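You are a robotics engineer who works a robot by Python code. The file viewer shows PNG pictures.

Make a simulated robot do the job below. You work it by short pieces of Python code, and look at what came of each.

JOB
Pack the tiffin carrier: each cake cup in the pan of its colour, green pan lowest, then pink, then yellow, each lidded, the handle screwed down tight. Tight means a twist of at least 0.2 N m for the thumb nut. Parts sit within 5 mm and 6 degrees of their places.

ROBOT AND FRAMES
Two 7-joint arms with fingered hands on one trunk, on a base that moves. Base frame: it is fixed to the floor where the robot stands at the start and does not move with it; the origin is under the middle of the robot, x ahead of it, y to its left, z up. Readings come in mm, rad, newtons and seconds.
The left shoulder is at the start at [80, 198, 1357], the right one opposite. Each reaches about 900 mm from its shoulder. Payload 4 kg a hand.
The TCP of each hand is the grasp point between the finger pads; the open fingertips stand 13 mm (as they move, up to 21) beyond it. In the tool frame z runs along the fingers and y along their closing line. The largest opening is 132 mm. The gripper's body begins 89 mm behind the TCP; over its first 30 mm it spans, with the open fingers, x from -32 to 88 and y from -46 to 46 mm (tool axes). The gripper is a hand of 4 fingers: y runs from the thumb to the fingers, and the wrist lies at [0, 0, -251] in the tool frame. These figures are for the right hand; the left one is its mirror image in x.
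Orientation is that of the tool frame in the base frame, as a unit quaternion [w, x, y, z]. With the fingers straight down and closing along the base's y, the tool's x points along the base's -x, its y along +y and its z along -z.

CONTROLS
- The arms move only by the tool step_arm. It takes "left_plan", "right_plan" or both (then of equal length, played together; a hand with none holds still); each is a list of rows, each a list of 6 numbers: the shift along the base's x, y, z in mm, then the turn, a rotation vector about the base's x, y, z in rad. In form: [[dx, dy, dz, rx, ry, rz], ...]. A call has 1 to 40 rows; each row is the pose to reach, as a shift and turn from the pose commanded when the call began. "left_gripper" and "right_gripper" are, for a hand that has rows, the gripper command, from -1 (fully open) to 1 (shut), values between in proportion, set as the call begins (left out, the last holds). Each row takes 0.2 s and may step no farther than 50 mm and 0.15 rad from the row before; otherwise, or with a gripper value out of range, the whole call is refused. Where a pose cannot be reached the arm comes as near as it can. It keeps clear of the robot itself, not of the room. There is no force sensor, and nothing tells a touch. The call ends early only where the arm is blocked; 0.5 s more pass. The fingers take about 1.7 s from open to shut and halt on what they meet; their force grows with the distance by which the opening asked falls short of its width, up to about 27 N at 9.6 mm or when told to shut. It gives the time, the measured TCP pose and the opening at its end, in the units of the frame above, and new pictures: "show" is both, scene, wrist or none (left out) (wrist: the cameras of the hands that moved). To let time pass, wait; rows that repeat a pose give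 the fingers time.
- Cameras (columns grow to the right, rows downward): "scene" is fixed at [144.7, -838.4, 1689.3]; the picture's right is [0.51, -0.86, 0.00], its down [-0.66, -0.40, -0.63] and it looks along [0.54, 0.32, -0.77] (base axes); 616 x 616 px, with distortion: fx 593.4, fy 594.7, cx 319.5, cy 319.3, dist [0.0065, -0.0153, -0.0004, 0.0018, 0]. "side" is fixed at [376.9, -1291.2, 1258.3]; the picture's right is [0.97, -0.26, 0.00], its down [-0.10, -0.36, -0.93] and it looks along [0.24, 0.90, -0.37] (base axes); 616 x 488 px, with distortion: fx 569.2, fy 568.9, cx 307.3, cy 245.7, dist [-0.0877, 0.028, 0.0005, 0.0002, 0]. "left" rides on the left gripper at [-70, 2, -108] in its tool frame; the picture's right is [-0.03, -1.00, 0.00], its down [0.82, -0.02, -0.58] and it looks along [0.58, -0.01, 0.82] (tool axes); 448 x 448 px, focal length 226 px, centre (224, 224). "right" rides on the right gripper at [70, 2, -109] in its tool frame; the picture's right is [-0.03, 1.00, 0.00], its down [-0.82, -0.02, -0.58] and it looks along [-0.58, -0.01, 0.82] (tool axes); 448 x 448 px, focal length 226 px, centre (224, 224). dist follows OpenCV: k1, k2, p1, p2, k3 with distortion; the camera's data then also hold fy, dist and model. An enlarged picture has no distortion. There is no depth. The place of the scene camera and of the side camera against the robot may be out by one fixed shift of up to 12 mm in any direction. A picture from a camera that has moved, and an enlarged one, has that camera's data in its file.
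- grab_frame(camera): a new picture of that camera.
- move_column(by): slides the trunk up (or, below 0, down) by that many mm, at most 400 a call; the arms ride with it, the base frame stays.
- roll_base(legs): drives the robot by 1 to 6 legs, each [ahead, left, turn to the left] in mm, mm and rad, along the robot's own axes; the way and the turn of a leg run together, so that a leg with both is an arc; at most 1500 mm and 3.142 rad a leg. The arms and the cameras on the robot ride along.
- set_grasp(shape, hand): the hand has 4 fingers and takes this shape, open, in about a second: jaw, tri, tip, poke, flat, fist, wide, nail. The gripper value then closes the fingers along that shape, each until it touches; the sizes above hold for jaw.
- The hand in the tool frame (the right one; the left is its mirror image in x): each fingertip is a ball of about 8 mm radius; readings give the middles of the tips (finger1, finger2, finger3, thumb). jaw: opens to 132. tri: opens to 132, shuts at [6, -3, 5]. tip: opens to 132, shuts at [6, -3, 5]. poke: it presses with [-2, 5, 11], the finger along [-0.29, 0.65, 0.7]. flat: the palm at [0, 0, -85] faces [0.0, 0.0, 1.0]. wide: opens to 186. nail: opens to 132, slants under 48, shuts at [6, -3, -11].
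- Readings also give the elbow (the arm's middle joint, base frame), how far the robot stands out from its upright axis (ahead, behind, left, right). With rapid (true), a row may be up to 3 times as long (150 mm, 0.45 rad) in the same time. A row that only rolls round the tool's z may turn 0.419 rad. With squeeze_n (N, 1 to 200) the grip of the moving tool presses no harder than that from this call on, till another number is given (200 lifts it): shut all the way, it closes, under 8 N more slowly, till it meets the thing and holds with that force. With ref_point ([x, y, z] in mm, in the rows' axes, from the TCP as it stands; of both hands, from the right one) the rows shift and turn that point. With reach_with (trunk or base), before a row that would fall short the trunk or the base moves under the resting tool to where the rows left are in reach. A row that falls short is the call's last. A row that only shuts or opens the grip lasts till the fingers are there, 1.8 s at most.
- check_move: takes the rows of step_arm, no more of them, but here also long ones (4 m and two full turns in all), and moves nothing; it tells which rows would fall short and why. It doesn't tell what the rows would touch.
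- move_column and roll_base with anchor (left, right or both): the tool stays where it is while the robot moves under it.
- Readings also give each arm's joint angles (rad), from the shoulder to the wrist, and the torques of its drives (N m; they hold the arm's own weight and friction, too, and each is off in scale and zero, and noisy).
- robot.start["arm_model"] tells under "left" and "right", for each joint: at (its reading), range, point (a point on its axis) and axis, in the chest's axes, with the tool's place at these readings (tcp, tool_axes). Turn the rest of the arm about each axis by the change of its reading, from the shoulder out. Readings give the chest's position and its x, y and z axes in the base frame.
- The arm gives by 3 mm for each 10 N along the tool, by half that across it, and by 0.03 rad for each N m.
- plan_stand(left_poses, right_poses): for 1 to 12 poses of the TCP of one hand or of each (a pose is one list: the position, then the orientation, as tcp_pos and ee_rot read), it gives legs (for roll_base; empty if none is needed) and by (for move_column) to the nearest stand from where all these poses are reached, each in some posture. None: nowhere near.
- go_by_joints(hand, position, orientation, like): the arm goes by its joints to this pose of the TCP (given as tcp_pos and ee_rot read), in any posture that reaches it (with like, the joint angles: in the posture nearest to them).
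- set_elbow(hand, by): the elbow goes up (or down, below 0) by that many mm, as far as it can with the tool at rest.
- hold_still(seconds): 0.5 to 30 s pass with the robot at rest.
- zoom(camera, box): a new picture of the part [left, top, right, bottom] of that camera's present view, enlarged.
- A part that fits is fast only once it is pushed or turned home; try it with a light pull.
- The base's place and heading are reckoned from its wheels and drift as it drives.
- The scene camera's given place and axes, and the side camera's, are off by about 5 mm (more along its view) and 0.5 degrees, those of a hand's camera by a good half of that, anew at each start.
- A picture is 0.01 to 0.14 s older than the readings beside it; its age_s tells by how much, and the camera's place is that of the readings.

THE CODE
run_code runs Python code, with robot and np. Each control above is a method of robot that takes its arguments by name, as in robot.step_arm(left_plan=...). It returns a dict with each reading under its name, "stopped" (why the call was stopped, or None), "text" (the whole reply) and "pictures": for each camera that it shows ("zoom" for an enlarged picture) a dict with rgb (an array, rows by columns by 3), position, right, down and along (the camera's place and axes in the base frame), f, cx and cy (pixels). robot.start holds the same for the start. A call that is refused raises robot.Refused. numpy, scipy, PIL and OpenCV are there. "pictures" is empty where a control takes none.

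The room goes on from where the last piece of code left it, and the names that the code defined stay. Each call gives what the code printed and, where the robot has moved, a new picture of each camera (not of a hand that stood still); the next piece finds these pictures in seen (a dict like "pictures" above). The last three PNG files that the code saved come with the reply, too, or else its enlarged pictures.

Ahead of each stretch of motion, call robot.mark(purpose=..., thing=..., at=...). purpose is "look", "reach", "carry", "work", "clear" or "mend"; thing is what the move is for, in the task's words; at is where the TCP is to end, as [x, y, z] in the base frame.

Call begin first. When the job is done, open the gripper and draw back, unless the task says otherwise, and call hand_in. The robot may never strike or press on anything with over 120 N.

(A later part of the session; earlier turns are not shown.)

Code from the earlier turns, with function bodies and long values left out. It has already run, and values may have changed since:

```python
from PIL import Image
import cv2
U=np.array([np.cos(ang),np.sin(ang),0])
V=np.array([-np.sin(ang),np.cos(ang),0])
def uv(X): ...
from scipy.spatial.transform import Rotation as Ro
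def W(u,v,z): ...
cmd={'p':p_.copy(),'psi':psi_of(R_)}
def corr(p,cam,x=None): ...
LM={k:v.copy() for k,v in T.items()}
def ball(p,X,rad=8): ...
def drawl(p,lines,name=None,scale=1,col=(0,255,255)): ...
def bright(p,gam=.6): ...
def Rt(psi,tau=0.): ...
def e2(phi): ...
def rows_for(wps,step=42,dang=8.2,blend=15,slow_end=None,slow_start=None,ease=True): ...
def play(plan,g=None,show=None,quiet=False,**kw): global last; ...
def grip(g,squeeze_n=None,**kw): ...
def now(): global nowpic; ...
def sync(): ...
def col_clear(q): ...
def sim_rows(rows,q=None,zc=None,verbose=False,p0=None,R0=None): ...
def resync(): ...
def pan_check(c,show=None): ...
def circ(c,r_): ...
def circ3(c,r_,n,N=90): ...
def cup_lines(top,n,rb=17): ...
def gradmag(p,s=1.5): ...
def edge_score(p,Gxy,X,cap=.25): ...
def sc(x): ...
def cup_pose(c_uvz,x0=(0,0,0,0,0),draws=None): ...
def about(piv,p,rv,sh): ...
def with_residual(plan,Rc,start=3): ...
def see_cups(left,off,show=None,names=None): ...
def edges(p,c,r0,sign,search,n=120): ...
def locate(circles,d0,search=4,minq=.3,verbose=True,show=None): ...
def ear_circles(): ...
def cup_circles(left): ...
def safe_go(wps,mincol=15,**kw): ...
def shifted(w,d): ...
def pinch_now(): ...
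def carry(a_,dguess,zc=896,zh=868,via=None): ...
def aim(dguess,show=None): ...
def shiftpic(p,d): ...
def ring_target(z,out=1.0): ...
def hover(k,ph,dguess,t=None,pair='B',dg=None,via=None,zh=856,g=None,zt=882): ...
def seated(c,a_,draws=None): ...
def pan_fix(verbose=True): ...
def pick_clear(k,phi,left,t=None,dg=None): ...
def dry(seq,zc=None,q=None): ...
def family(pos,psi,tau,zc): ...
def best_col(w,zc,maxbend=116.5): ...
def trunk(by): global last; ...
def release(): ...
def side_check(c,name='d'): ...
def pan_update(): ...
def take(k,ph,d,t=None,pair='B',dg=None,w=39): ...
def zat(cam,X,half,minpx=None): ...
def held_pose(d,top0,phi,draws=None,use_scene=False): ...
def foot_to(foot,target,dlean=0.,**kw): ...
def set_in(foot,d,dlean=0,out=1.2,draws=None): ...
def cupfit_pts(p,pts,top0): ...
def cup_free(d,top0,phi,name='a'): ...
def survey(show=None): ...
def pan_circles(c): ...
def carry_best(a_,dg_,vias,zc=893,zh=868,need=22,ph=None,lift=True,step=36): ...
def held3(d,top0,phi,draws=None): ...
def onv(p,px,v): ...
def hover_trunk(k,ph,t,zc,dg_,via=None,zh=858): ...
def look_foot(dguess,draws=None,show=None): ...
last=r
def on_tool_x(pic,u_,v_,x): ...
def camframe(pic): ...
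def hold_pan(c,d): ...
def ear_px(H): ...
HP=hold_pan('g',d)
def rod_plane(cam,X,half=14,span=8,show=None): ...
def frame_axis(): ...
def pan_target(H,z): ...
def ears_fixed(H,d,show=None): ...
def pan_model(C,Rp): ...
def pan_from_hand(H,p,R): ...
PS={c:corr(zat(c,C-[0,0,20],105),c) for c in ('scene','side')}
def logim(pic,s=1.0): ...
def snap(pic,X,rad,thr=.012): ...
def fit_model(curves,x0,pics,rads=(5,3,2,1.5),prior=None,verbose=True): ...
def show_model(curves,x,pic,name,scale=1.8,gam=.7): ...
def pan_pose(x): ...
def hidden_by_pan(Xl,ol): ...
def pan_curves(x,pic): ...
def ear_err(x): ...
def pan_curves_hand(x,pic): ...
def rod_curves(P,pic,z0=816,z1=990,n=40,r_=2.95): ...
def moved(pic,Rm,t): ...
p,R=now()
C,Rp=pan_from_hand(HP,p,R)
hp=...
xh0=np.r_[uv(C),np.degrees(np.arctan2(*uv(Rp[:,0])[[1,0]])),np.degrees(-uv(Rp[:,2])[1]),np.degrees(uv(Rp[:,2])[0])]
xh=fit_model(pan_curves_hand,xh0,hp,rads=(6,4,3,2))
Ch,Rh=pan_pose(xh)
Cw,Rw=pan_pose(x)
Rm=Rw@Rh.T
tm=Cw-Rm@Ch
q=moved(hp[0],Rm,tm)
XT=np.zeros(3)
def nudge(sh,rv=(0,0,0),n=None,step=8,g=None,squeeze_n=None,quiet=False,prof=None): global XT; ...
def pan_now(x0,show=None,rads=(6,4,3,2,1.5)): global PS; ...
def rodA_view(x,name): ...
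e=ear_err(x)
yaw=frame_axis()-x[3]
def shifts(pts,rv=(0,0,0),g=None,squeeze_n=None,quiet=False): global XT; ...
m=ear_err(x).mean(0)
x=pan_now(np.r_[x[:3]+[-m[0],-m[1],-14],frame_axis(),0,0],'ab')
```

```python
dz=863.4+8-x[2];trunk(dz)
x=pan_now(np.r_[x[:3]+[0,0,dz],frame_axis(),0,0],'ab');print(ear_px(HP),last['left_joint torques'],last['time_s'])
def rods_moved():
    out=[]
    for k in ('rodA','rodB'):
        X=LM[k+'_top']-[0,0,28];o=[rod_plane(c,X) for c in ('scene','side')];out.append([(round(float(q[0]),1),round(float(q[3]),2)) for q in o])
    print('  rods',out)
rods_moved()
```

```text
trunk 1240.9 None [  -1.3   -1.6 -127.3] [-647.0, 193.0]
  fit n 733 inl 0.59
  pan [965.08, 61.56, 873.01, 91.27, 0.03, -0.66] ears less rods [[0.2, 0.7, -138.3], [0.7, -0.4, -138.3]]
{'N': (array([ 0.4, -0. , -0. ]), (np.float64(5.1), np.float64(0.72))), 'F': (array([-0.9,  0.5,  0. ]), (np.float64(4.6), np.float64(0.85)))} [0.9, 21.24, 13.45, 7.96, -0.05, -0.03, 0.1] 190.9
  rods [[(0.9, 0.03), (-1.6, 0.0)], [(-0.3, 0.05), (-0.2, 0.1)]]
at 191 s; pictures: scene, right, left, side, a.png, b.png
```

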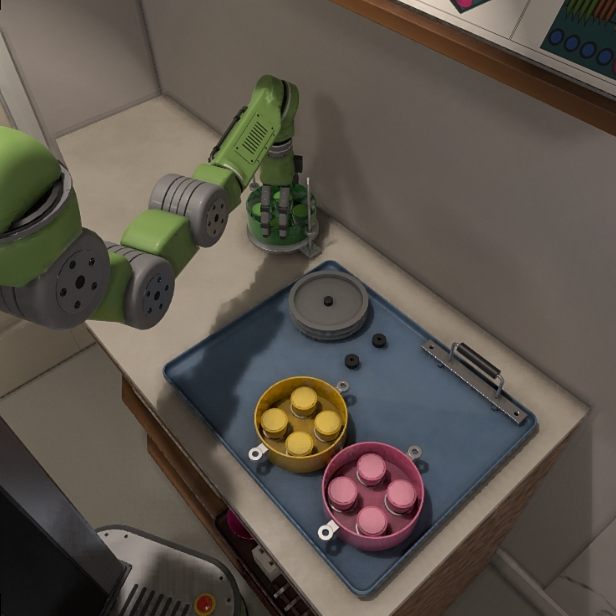

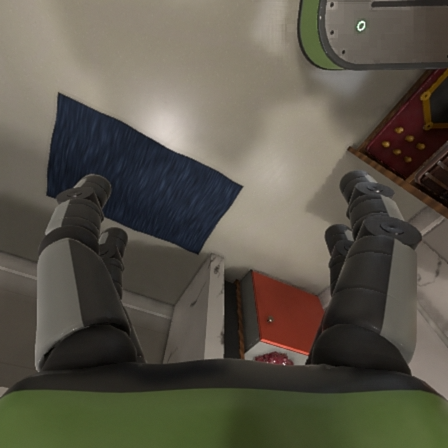

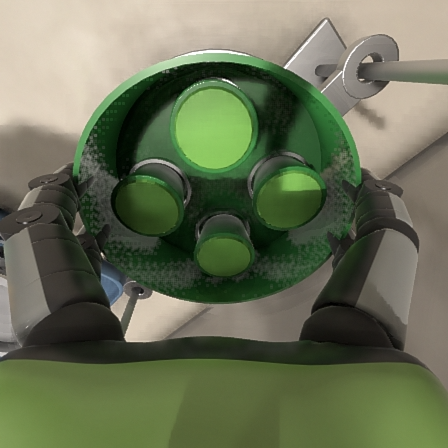

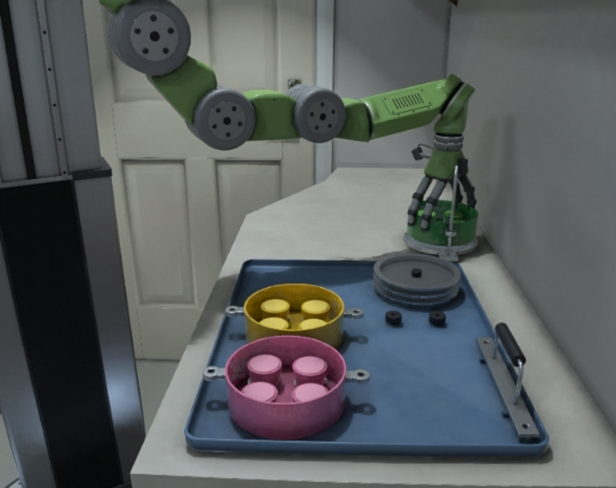

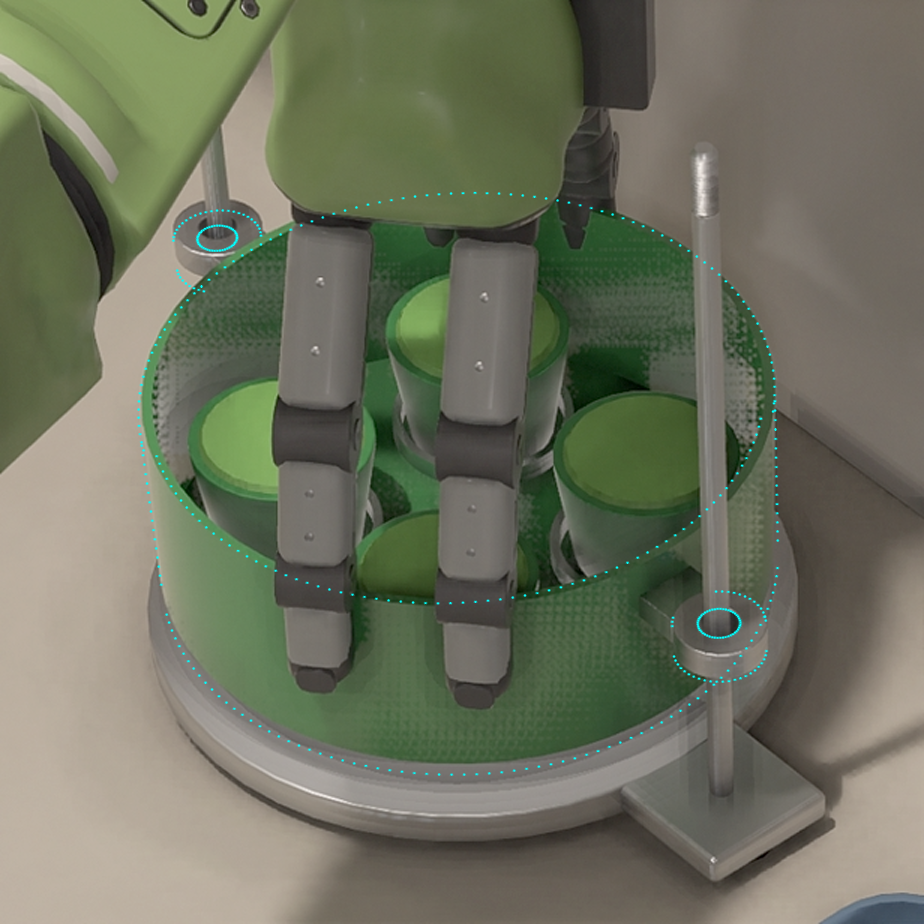

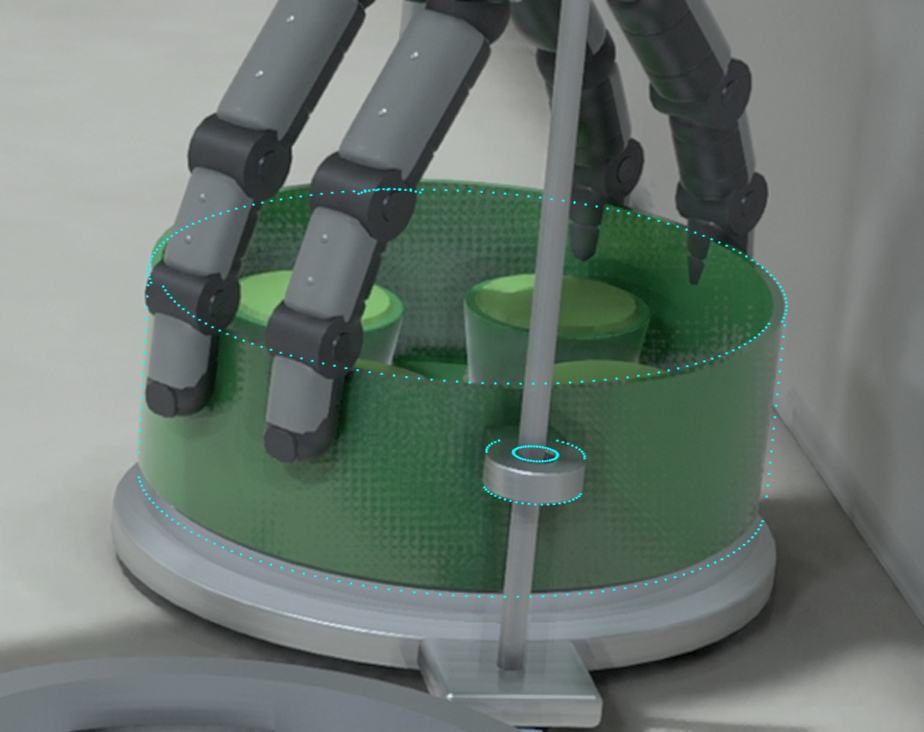

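```python
x=pan_now(np.r_[x[:3]+[0,0,.8],frame_axis(),1.0,0],'ab',rads=(4,3,2,1.5))
# the plate's top: fit its edge in both cameras
def plate_curves(y,pic):
    th=np.linspace(0,2*np.pi,160,endpoint=False);c=np.c_[np.cos(th),np.sin(th),0*th];C=W(*y[:3]);vd=(pic['position']-C)[:2];vd/=np.linalg.norm(vd)
    return [(C+y[3]*c,(c[:,:2]@vd>-.1)&(abs(c@V)<.95))]
y=fit_model(plate_curves,[964.8,61.4,812.6,78],list(PS.values()));print(y)
show_model(plate_curves,y,PS['side'],'c',1.5);
```

```text
fit n 756 inl 0.64
  pan [965.66, 61.55, 874.34, 91.09, 0.95, 0.53] ears less rods [[0.7, 1.0, -135.4], [0.6, -0.1, -138.5]]
  fit n 138 inl 0.75
[964.9  60.3 813.1  78.3]
at 191 s; pictures: a.png, b.png, c.png
```

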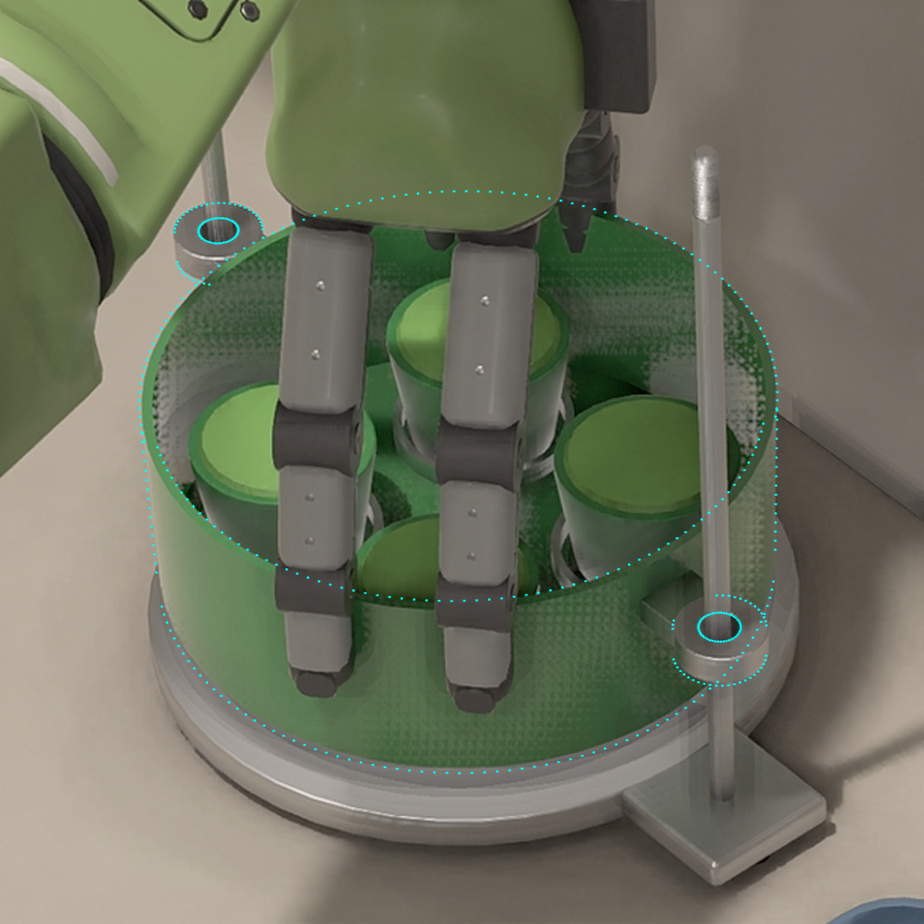

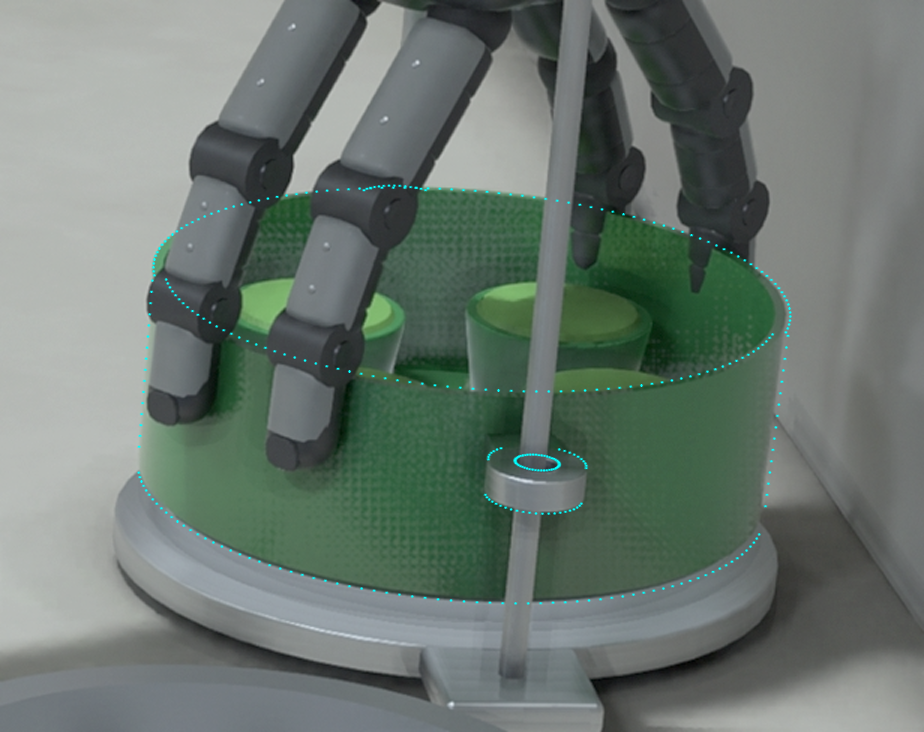

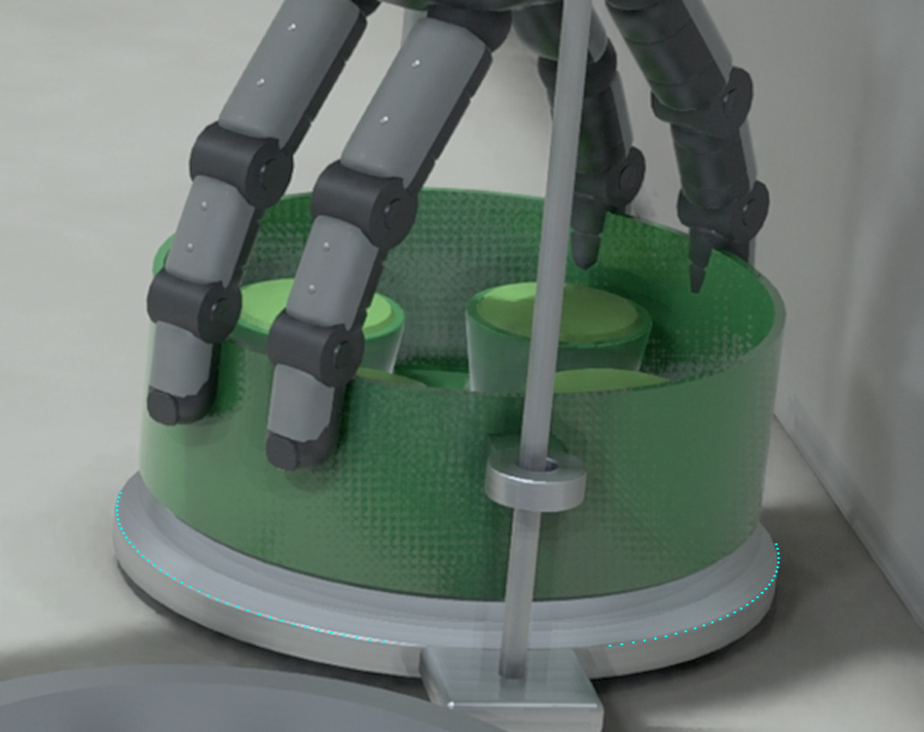

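```python
shifts([(-.6,-.5,z) for z in (-4,-7.5,-10,-11.2)],(-0.8,-0.4,0))
x=pan_now(np.r_[x[:3]+[-.6,-.5,-10.8],frame_axis(),0,0],rads=(4,3,2,1.5));print(ear_px(HP))
if abs(x[2]-863.6)<1.3:
    robot.mark(purpose='clear',thing='green pan',at=(cmd['p']+[0,0,150]).round().tolist())
    r=grip(1-160/93);sync();print(r['left_fingertips'])
    x=pan_now(x,'ab',rads=(4,3,2,1.5));rods_moved()
```

```text
t 192.0 n 4 uvz [968.3  69.4 852.4] err [ 2.2 -0.7  1.5] rot [ 0.6 -0.9  0.4] w 134.4 chest 1240.9 None []
  servo [0.2 0.9 0.8] [0.87, 19.88, 12.47, 7.21, -0.02, -0.02, 0.11]
  fit n 762 inl 0.69
  pan [964.82, 60.32, 864.3, 91.16, -0.31, 0.12] ears less rods [[-0.1, -0.6, -147.5], [0.0, -1.7, -146.5]]
{'N': (array([ 0.4,  0.2, -0. ]), (np.float64(5.03), np.float64(0.78))), 'F': (array([-0.6,  0.7, -0. ]), (np.float64(4.67), np.float64(0.82)))}
t 193.5 n 1 uvz [967.3  68.5 850.8] err [ 1.  -2.4 -0.9] rot [ 0.7 -0.9  0.3] w 161.1 chest 1239.5 None []
[[-18.6, 88.8, -4.1], [18.9, 91.1, -5.3], [17.7, -91.1, -6.3], [-19.3, -89.4, -4.3]]
  fit n 753 inl 0.69
  pan [964.61, 60.2, 864.41, 91.19, -0.51, 0.49] ears less rods [[-0.5, -0.8, -147.7], [-0.2, -1.9, -146.1]]
  rods [[(-1.2, 0.04), (3.5, 0.0)], [(1.4, 0.01), (-0.2, 0.1)]]
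at 194 s; pictures: scene, left, side, a.png, b.png
```

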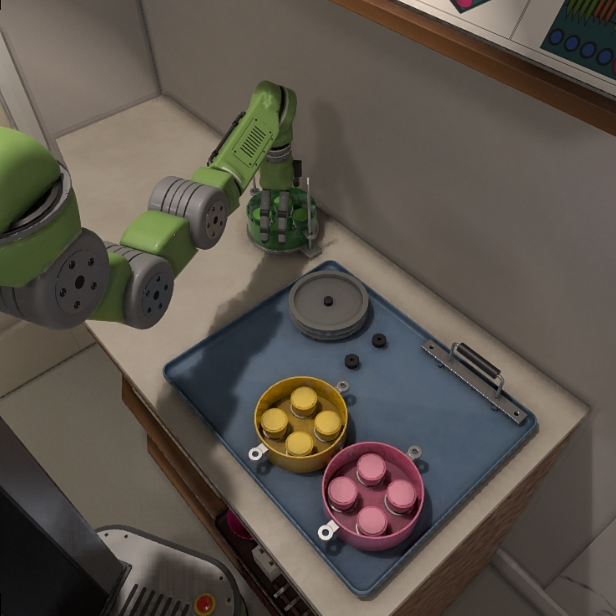

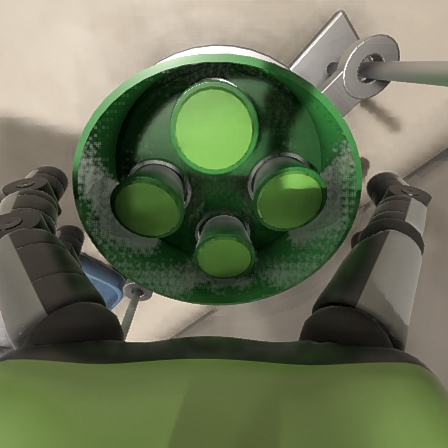

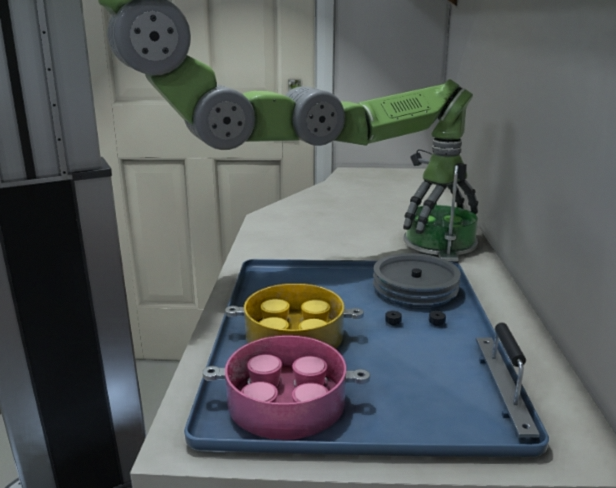

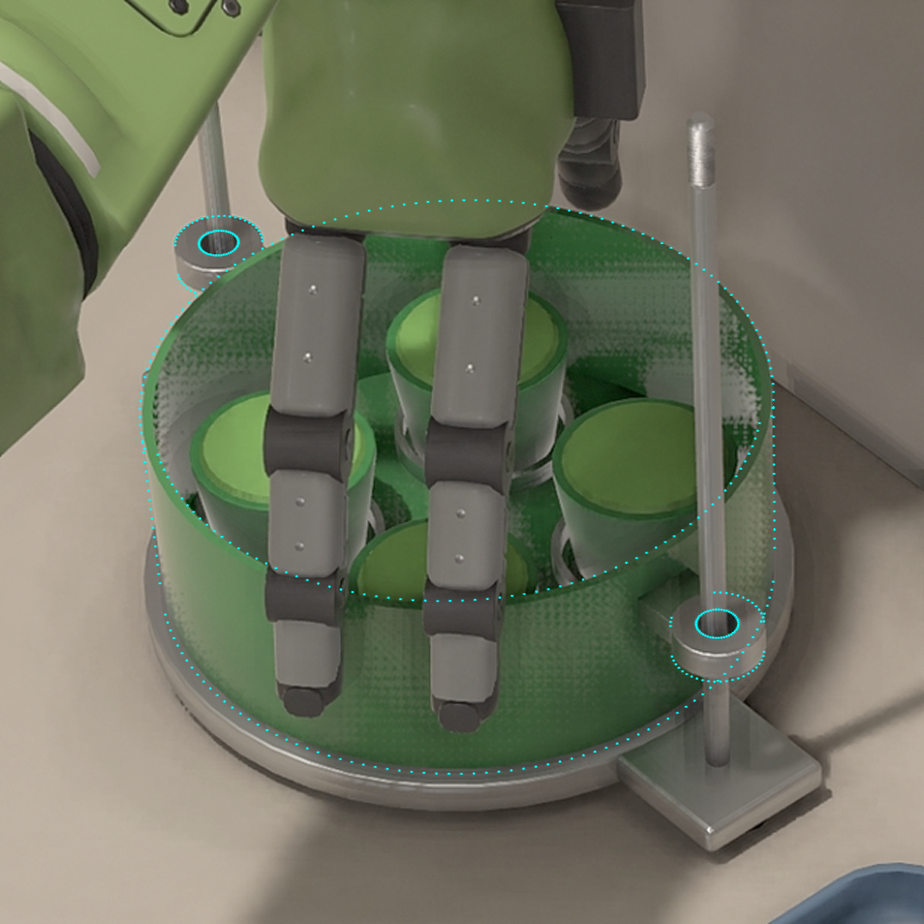

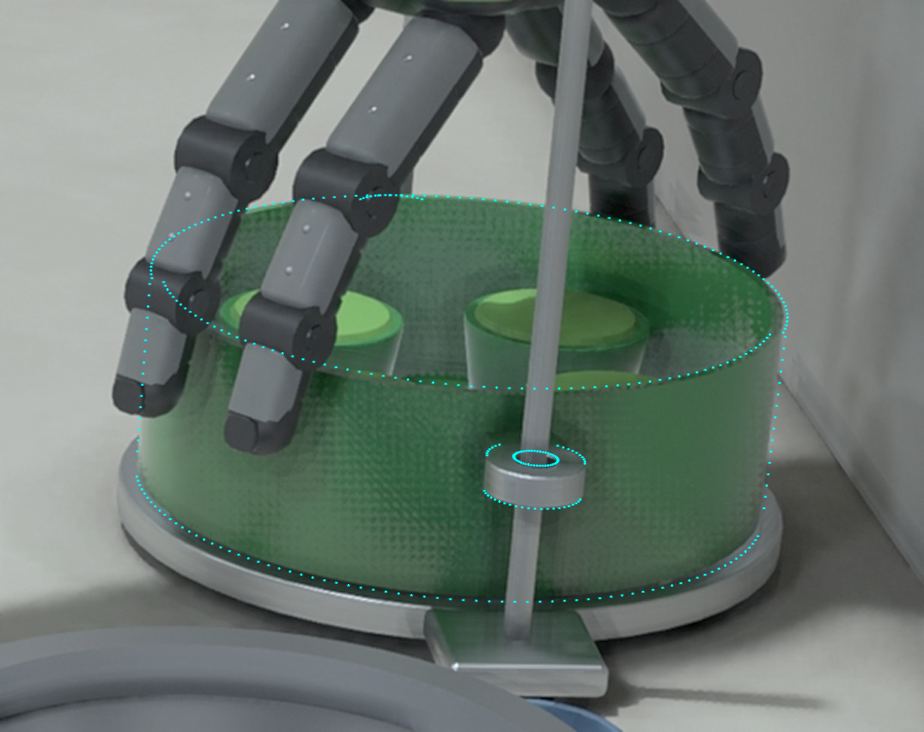

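```python
PANS={'g':x.copy()}
LC=W(883.4,-184.4,846.2);ims=[]
for s in (-1,1):
    pic=corr(zat('side',LC+s*66*U-[0,0,22],30),'side')
    L=[circ(LC-[0,0,13.1*k],74.85) for k in range(3)]+[circ(LC-[0,0,39.3],68)]
    ims.append(np.vstack([bright(pic,.5)['rgb'],drawl(bright(pic,.5),L)]))
Image.fromarray(np.hstack(ims)).save('a.png')
pic=corr(zat('side',LC-[0,0,5],30),'side');drawl(bright(pic,.6),[circ(LM['knob'],8),circ(LM['knob']-[0,0,9],8)],'b',1.5)
```

```text
at 194 s; pictures: a.png, b.png
```

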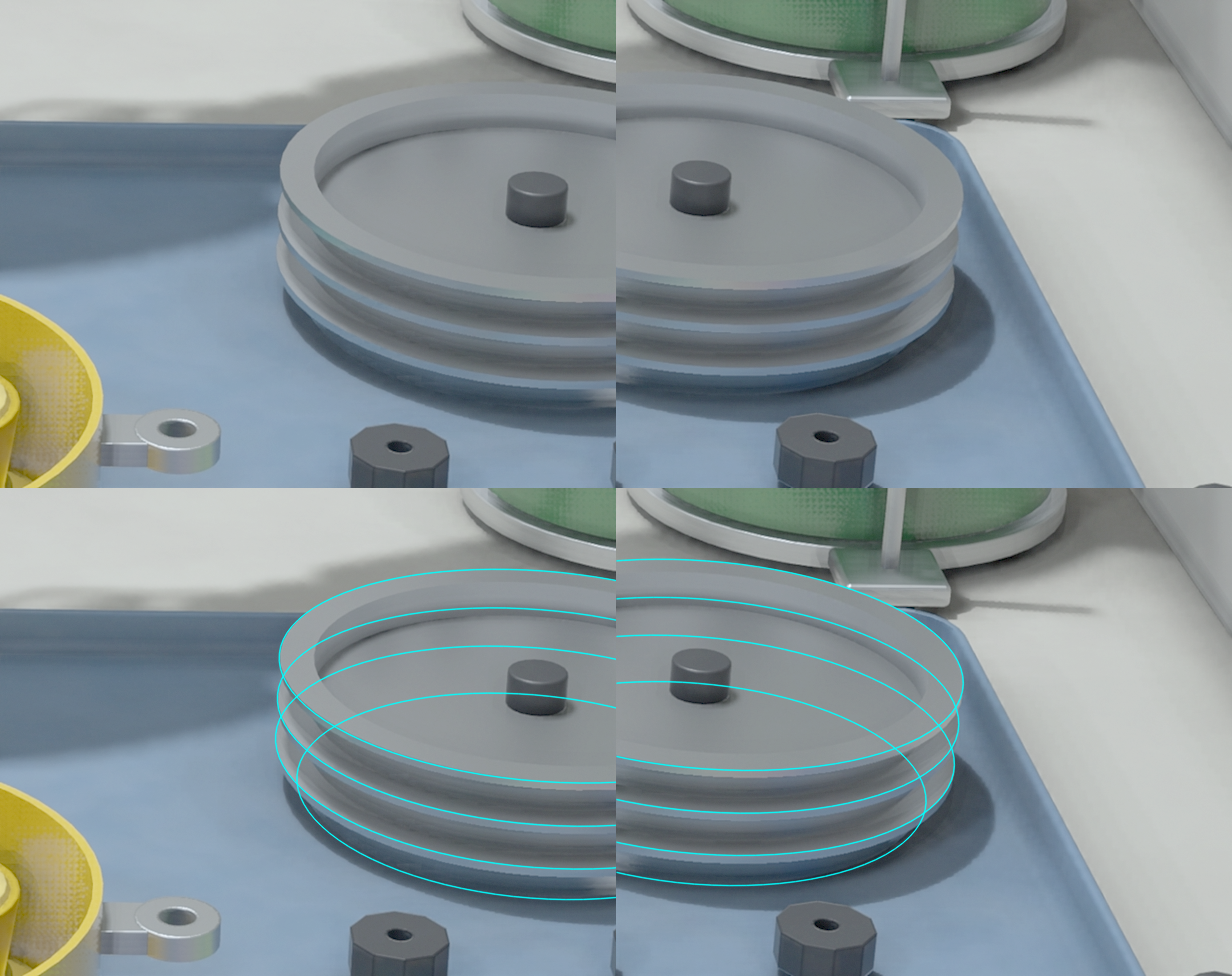

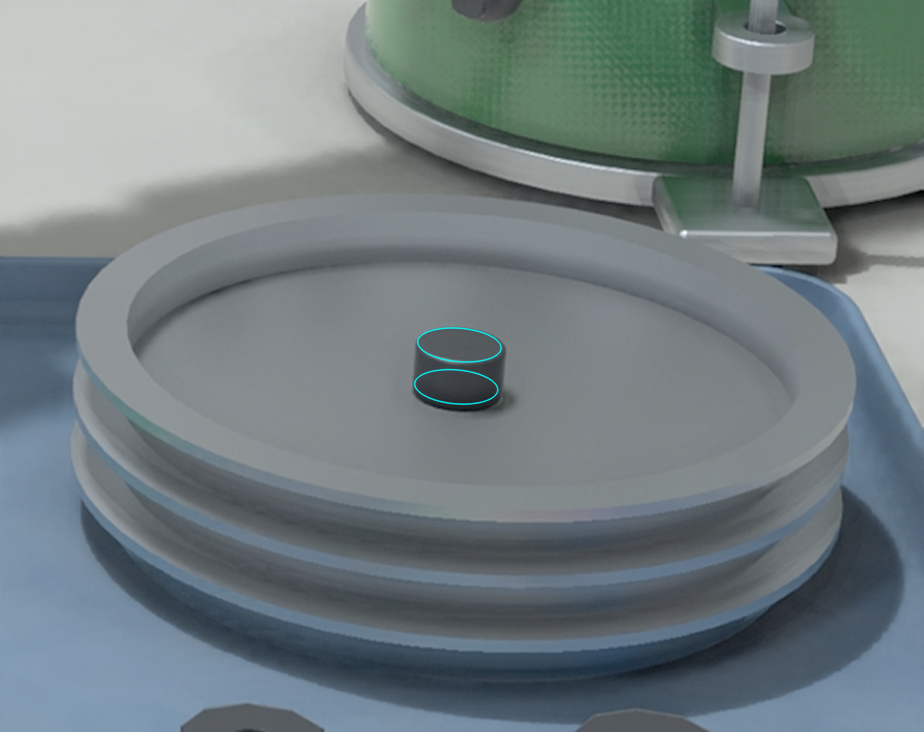

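```python
def xt_rows(plan,XTn):
    rows,end=plan;n=len(rows);out=[];R0=Ro.from_rotvec(np.radians(XT))
    for i,w in enumerate(rows):
        Ti=Ro.from_rotvec(np.radians(XT+(XTn-XT)*(i+1)/n));out.append(w[:3]+[float(a) for a in (Ti*Ro.from_rotvec(w[3:])*R0.inv()).as_rotvec()])
    return out,end
def hand_pts(half):
    """(point, radius) over fingers, palm and camera, tool frame"""
    T={12:[(35,-88),(41,-42.5),(28,-10.5),(12,5)],36:[(35,-88),(54,-46),(48.5,-13),(36,5)],78:[(35,-88),(62,-52),(76,-22),(78,2)],90:[(35,-88),(67,-57),(85,-29),(90,-4)]}
    ks=sorted(T);J=np.array([[np.interp(half,ks,[T[k][j][c] for k in ks]) for c in (0,1)] for j in range(4)]);P=[]
    for a,b in zip(J[:-1],J[1:]):
        for f in np.linspace(0,1,7):
            y_,z_=a+(b-a)*f;P+=[(sx*18,sy*y_,z_,10) for sx in (1,-1) for sy in (1,-1)]
    P+=[(x_,y_,z_,14) for x_ in (-22,0,22) for y_ in (-34,0,34) for z_ in (-98,-120,-140)]+[(x_,0,-112,18) for x_ in (-45,-60,-74)]+[(45,0,-125,20),(0,0,-170,40),(0,0,-210,42)]
    return np.array(P,float)
def rod_gap(plan,half,d_,disc=None):
    rows,_=plan;R0=Rt(cmd['psi'],cmd['tau']);Hs=hand_pts(half);best=(1e9,);wall=1e9;prev=np.zeros(6)
    if disc: Hs=np.r_[Hs,[(disc[0]*np.cos(a),disc[0]*np.sin(a),z_,0) for a in np.linspace(0,2*np.pi,72) for z_ in disc[1:]]]
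    for i,w in enumerate(rows):
        for f in (.25,.5,.75,1):
            w_=prev+(np.array(w)-prev)*f;X=cmd['p']+d_+w_[:3]+Hs[:,:3]@(Ro.from_rotvec(w_[3:]).as_matrix()@R0).T
            wall=min(wall,(1069-X@U-Hs[:,3]).min())
            for k in ('rodA_top','rodB_top'):
                g_=(np.sqrt(((X[:,:2]-LM[k][:2])**2).sum(1)+np.maximum(X[:,2]-994.5,0)**2)-Hs[:,3]-3).min()
                if g_<best[0]: best=(round(g_,1),k,i)
        prev=np.array(w)
    return best,round(wall,1)
def travel(wps,half,d_,XTn=None,disc=None,mincol=15,mingap=8,dry=False,**kw):
    global XT
    ex={k:kw.pop(k) for k in ('g','squeeze_n') if k in kw}
    plan=rows_for(wps,**kw);res,_=sim_rows(plan[0]);gap=rod_gap(plan,half,d_,disc);XTn=XT if XTn is None else W(XTn[0],XTn[1],0)
    plan=xt_rows(plan,XTn);t=robot.check_move(left_plan=plan[0])['text'];print('  rows',len(plan[0]),{k:float(v) for k,v in res.items()},'rod gap',gap,t.split('\n')[0])
    if dry: return
    if res['col']<mincol or gap[0][0]<mingap or gap[1]<8 or not t.startswith('every row is in reach'): raise RuntimeError('not moved')
    r=play(plan,**ex);XT=XTn.copy();e=sync();print('  servo',e,'col',round(col_clear(np.array(r['left_joint angles']))),np.array(r['left_joint angles']).round(2).tolist());return r
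print(uv(XT),cmd)
dF=W(-2.5,-7.5,-2);dL=W(1,-3,0);c=uv(cmd['p'])
wps=[(W(c[0],c[1],892),cmd['psi'],0),(W(858,55,897),cmd['psi'],0),(W(850,-85,890),134,0),(W(883.4,-184.4,872)-dL,135,0)]
travel(wps,90,dF,(0,0),dry=True,blend=[18,45,45])
pic=corr(zat('scene',LC,130),'scene');Hs=hand_pts(90);X=W(883.4,-184.4,819)+np.array([[sx*18,sy*90,-4] for sx in (1,-1) for sy in (1,-1)])@Rt(135,0).T
drawl(bright(pic),[ball(pic,q) for q in X],'a',1.4)
```

```text
[ 0.4 -0.7  0. ] {'p': array([ 943. , -223.1,  850.5]), 'psi': np.float64(131.74404984950954), 'tau': np.float64(0.0)}
  rows 12 {'col': 78.0, 'err': 0.0, 'speed': 1.2, 'q6': 2.56, 'elbow': 1045.0} rod gap ((np.float64(12.3), 'rodA_top', 3), np.float64(16.0)) every row is in reach
at 194 s; pictures: scene, side, a.png
```

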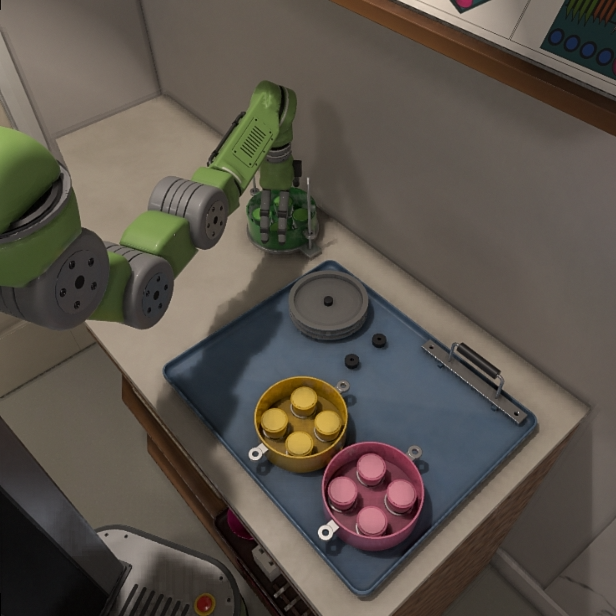

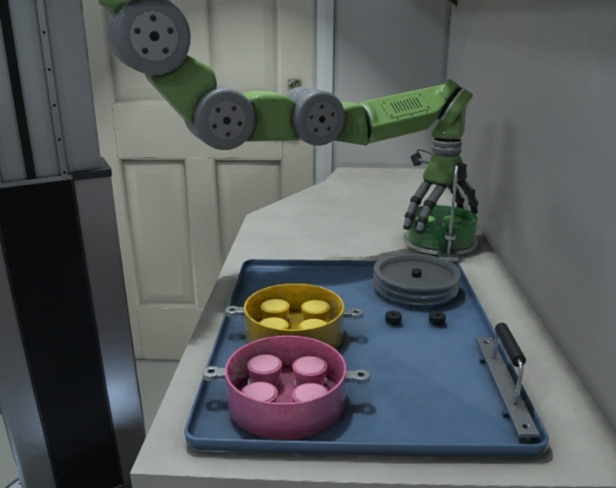

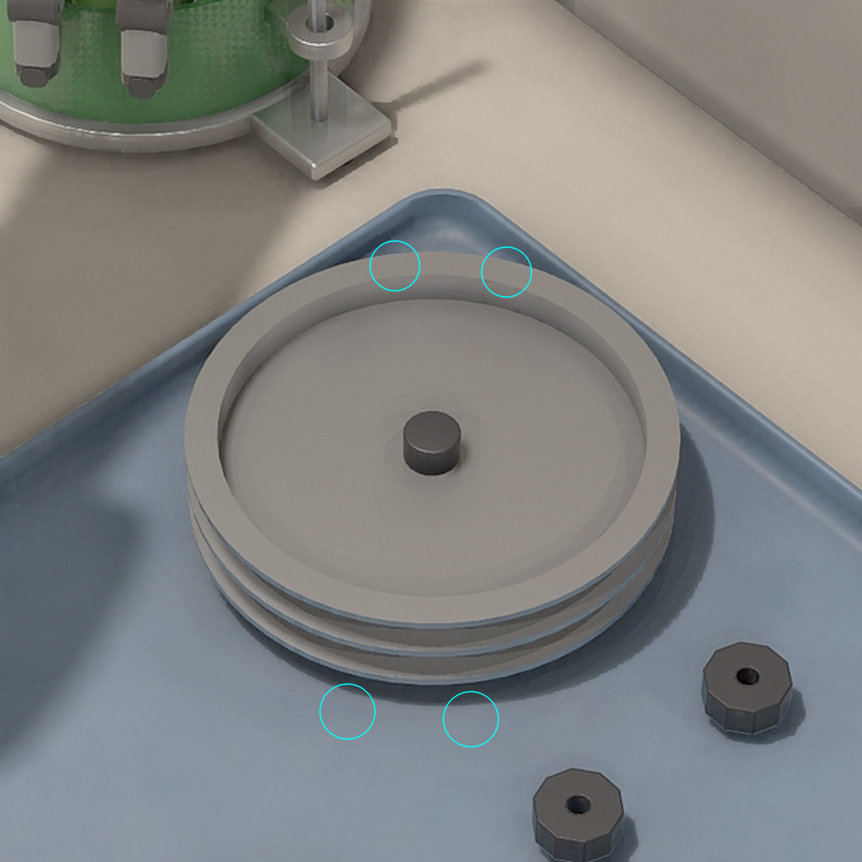

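```python
robot.mark(purpose='reach',thing='lid',at=W(883.4,-184.4,845).round().tolist())
wps=[(W(c[0],c[1],890),cmd['psi'],0),(W(858,52,895),cmd['psi'],0),(W(850,-85,888),134,0),(W(883.4,-184.4,868)-dL,135,0)]
travel(wps,90,dF,(0,0),blend=[16,45,45])
def lid_circles(C): return [('flange',C,74.85,0),('dish',C,65.0,0),('knob',C-[0,0,.8],8.3,1)]
def lid_curves(y,pic):
    C,Rp=pan_pose(np.r_[y[:3],90,y[3:5]]);th=np.linspace(0,2*np.pi,180,endpoint=False);c=np.c_[np.cos(th),np.sin(th),0*th];vd=(Rp.T@(pic['position']-C))[:2];n=np.linalg.norm(vd);f=c[:,:2]@vd/n
    far=f<(74.85/n if n>76 else 2)
    return [(C+X@Rp.T,v) for X,v in ((74.85*c,far),(74.85*c-[0,0,2],~far),(65*c,f>(65/n if n>66 else -2)),((8.5*c-[0,0,1.2])[::5],f[::5]<-.1),((8.7*c-[0,0,10.6])[::5],f[::5]>.1))]
def lid_now(y0,show=None,rads=(5,3,2,1.5),level=False):
    global PS
    PS={c:corr(zat(c,W(*y0[:3]),90),c) for c in ('scene','side')}
    y=fit_model(lid_curves,y0,list(PS.values()),rads=rads,prior=(lambda y:y[3:5]*100) if level else None);print('  lid',y.round(2).tolist())
    if show:
        for c,n in zip(('scene','side'),show): show_model(lid_curves,y,PS[c],n,1.5)
    return y
yl=lid_now(np.r_[uv(LC),0,0],'ab',level=True)
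LC=W(*yl[:3]);d,good=locate(lid_circles(LC)+[(k,LM[k],3.0,1) for k in ('nut1','nut2')]+[('y_earF',LM['y_earF'],5,1)],dL,show='c')
p,R=now();print(uv(p+d-LC))
```

```text
rows 12 {'col': 78.0, 'err': 0.0, 'speed': 1.19, 'q6': 2.56, 'elbow': 1042.0} rod gap ((np.float64(13.5), 'rodA_top', 3), np.float64(16.0)) every row is in reach
t 197.0 n 12 uvz [ 883.  -182.   868.6] err [ 0.6 -0.6  0.6] rot [ 0.1 -0.2  0.1] w 161.2 chest 1242.4 None []
  servo [ 0.5  0.4 -0.2] col 79 [1.1, -0.17, 1.33, 0.79, 2.14, 2.53, -0.27]
  fit n 559 inl 0.8
  lid [883.87, -184.07, 845.97, -0.13, -0.0]
  d [-0.9 -4.   0.2] flange:0.87/0.1 dish:0.96/0.1 knob:0.72/0.2 nut1:1.00/0.4 nut2:0.42/0.9
[-1.9 -1.  22. ]
at 197 s; pictures: scene, left, side, a.png, b.png, c.png
```

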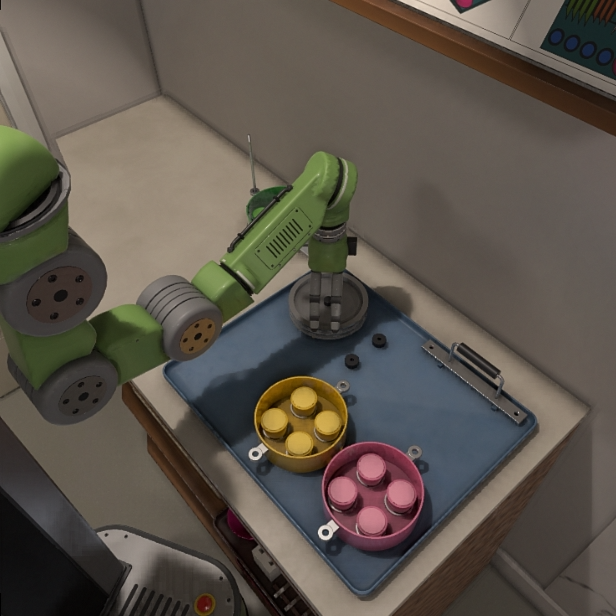

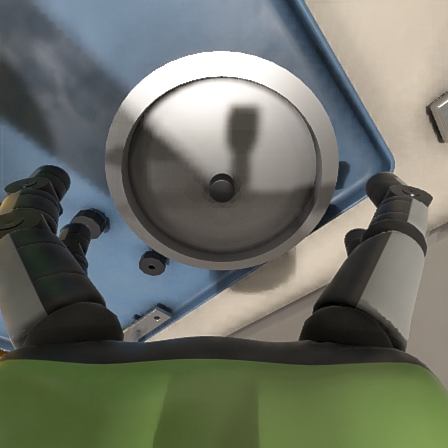

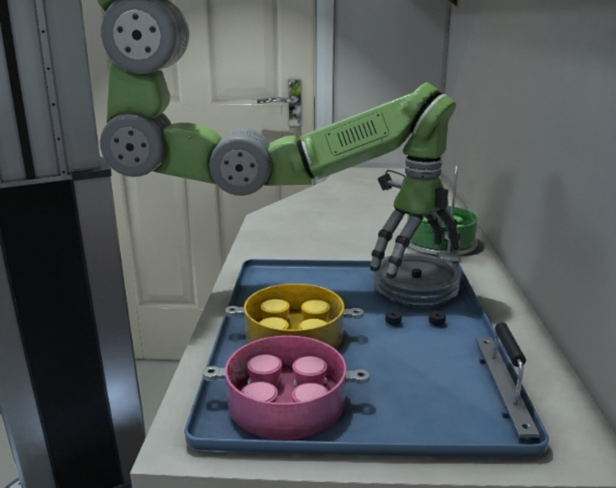

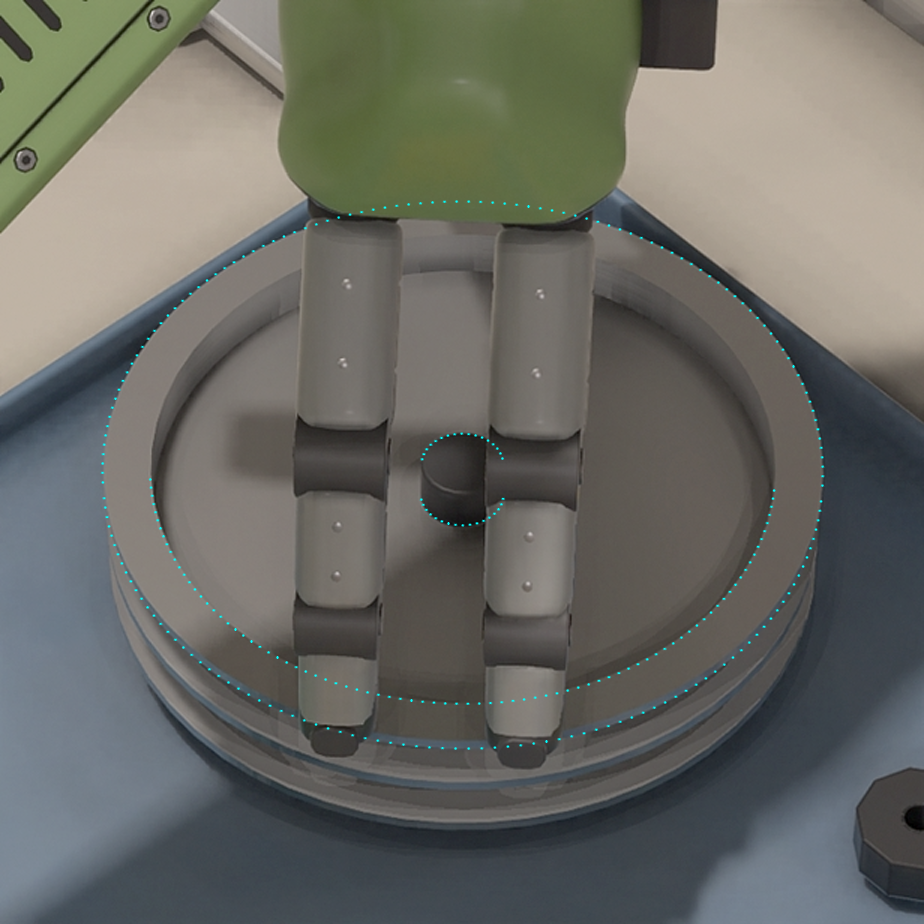

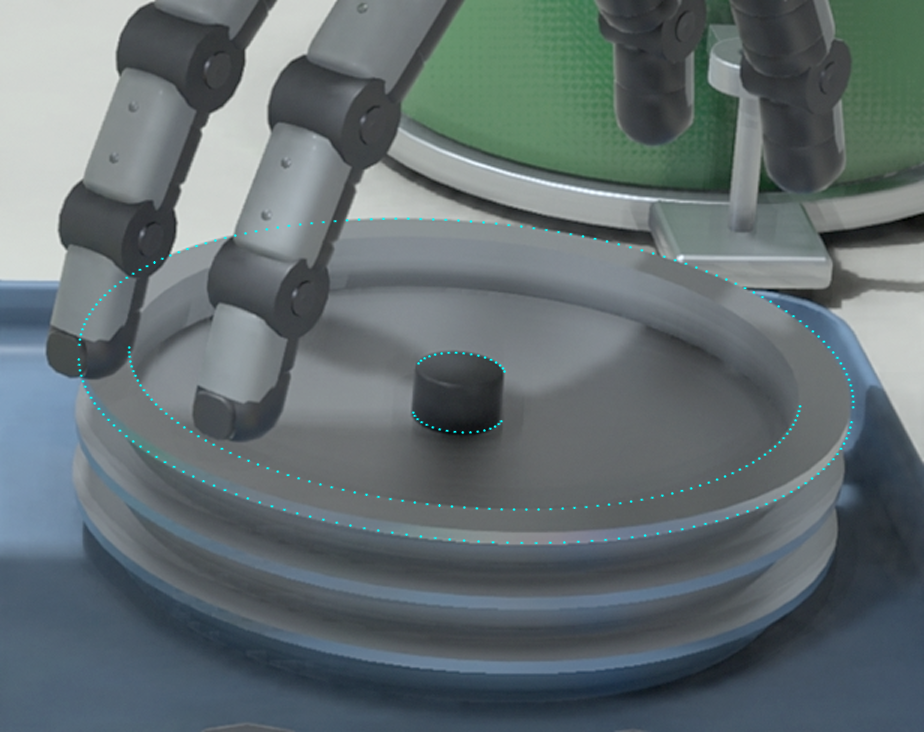

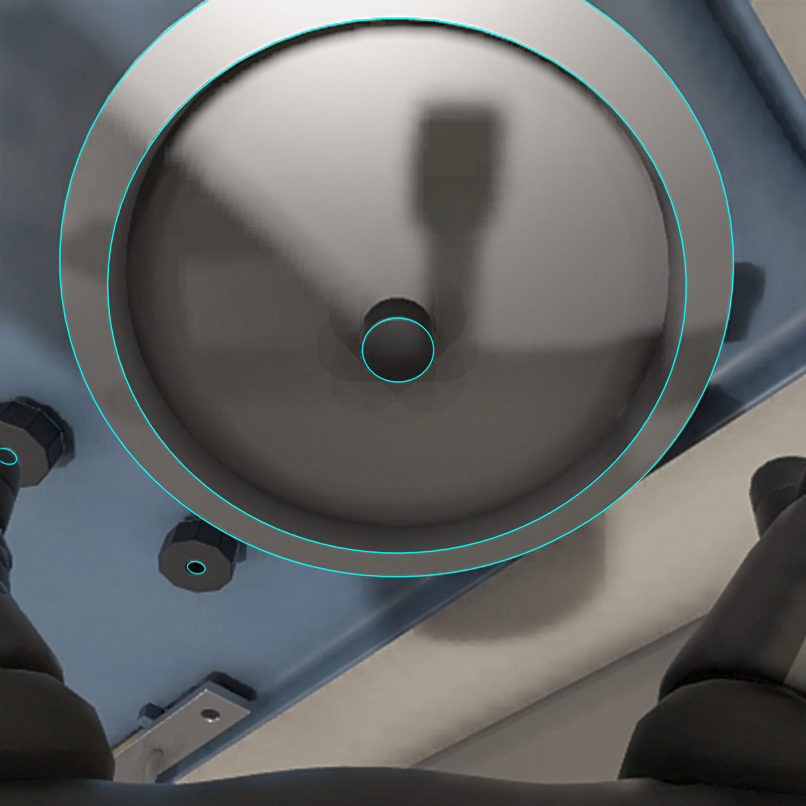

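```python
def take_lid(d,dz=-1.5,sq=12):
    r=safe_go([(LC+[0,0,dz]-d,cmd['psi'],0)])
    d,good=locate(lid_circles(LC),d);p,R=now();e=uv(p+d-LC);print('  hand less lid',e)
    if np.hypot(*e[:2])>2.8 or abs(e[2]-dz)>2: raise RuntimeError('off')
    r=grip(1,squeeze_n=sq);sync();print(r['left_fingertips'],r['left_gripper_width'])
    return d
def lid_in_hand(y0=None):
    p,R=now();pic=corr(robot.zoom(camera='left',box=[60,10,390,340])['pictures']['zoom'],'left')
    C=p+R@(np.array([0,0,-1.5]) if y0 is None else y0);n=-R[:,2]
    y=fit_model(lid_curves,np.r_[uv(C),np.degrees(-uv(n)[1]),np.degrees(uv(n)[0])],[pic],rads=(7,5,3,2,1.5));C,Rp=pan_pose(np.r_[y[:3],90,y[3:]])
    h=R.T@(C-p);print('  lid in hand',h.round(2).tolist(),'tilt',np.degrees(R.T@Rp[:,2])[:2].round(2).tolist());return h,y,pic
d=take_lid(d)
hl,y,pic=lid_in_hand();show_model(lid_curves,y,pic,'c',1.8)
yl=lid_now(yl,'ab')
```

```text
t 197.8 n 2 uvz [ 885.8 -181.1  846.2] err [ 1.  -1.1  1.9] rot [ 0.1 -0.2 -0. ] w 161.2 chest 1242.5 None []
  servo [-0.2 -0.   0.6] col 81 80.0 [1.1, -0.15, 1.24, 0.83, 2.19, 2.46, -0.22]
  d [ 0.4 -4.7  0.8] flange:0.83/0.1 dish:0.94/0.1 knob:0.85/0.5
  hand less lid [ 1.  -0.7 -0.3]
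t 199.3 n 1 uvz [ 886.6 -181.5  846.4] err [ 2.1 -1.4  1.5] rot [-0.1 -0.3 -0. ] w 143.4 chest 1242.5 None []
[[-18.4, 78.7, 1.8], [18.3, 77.6, 2.5], [17.8, -77.5, 2.9], [-19.4, -79.5, 2.3]] 143.4
  fit n 226 inl 0.96
  lid in hand [-2.35, -0.28, 1.0] tilt [0.2, -0.04]
  fit n 521 inl 0.84
  lid [883.23, -183.14, 845.97, -0.15, 0.12]
at 199 s; pictures: scene, left, side, c.png, a.png, b.png
```

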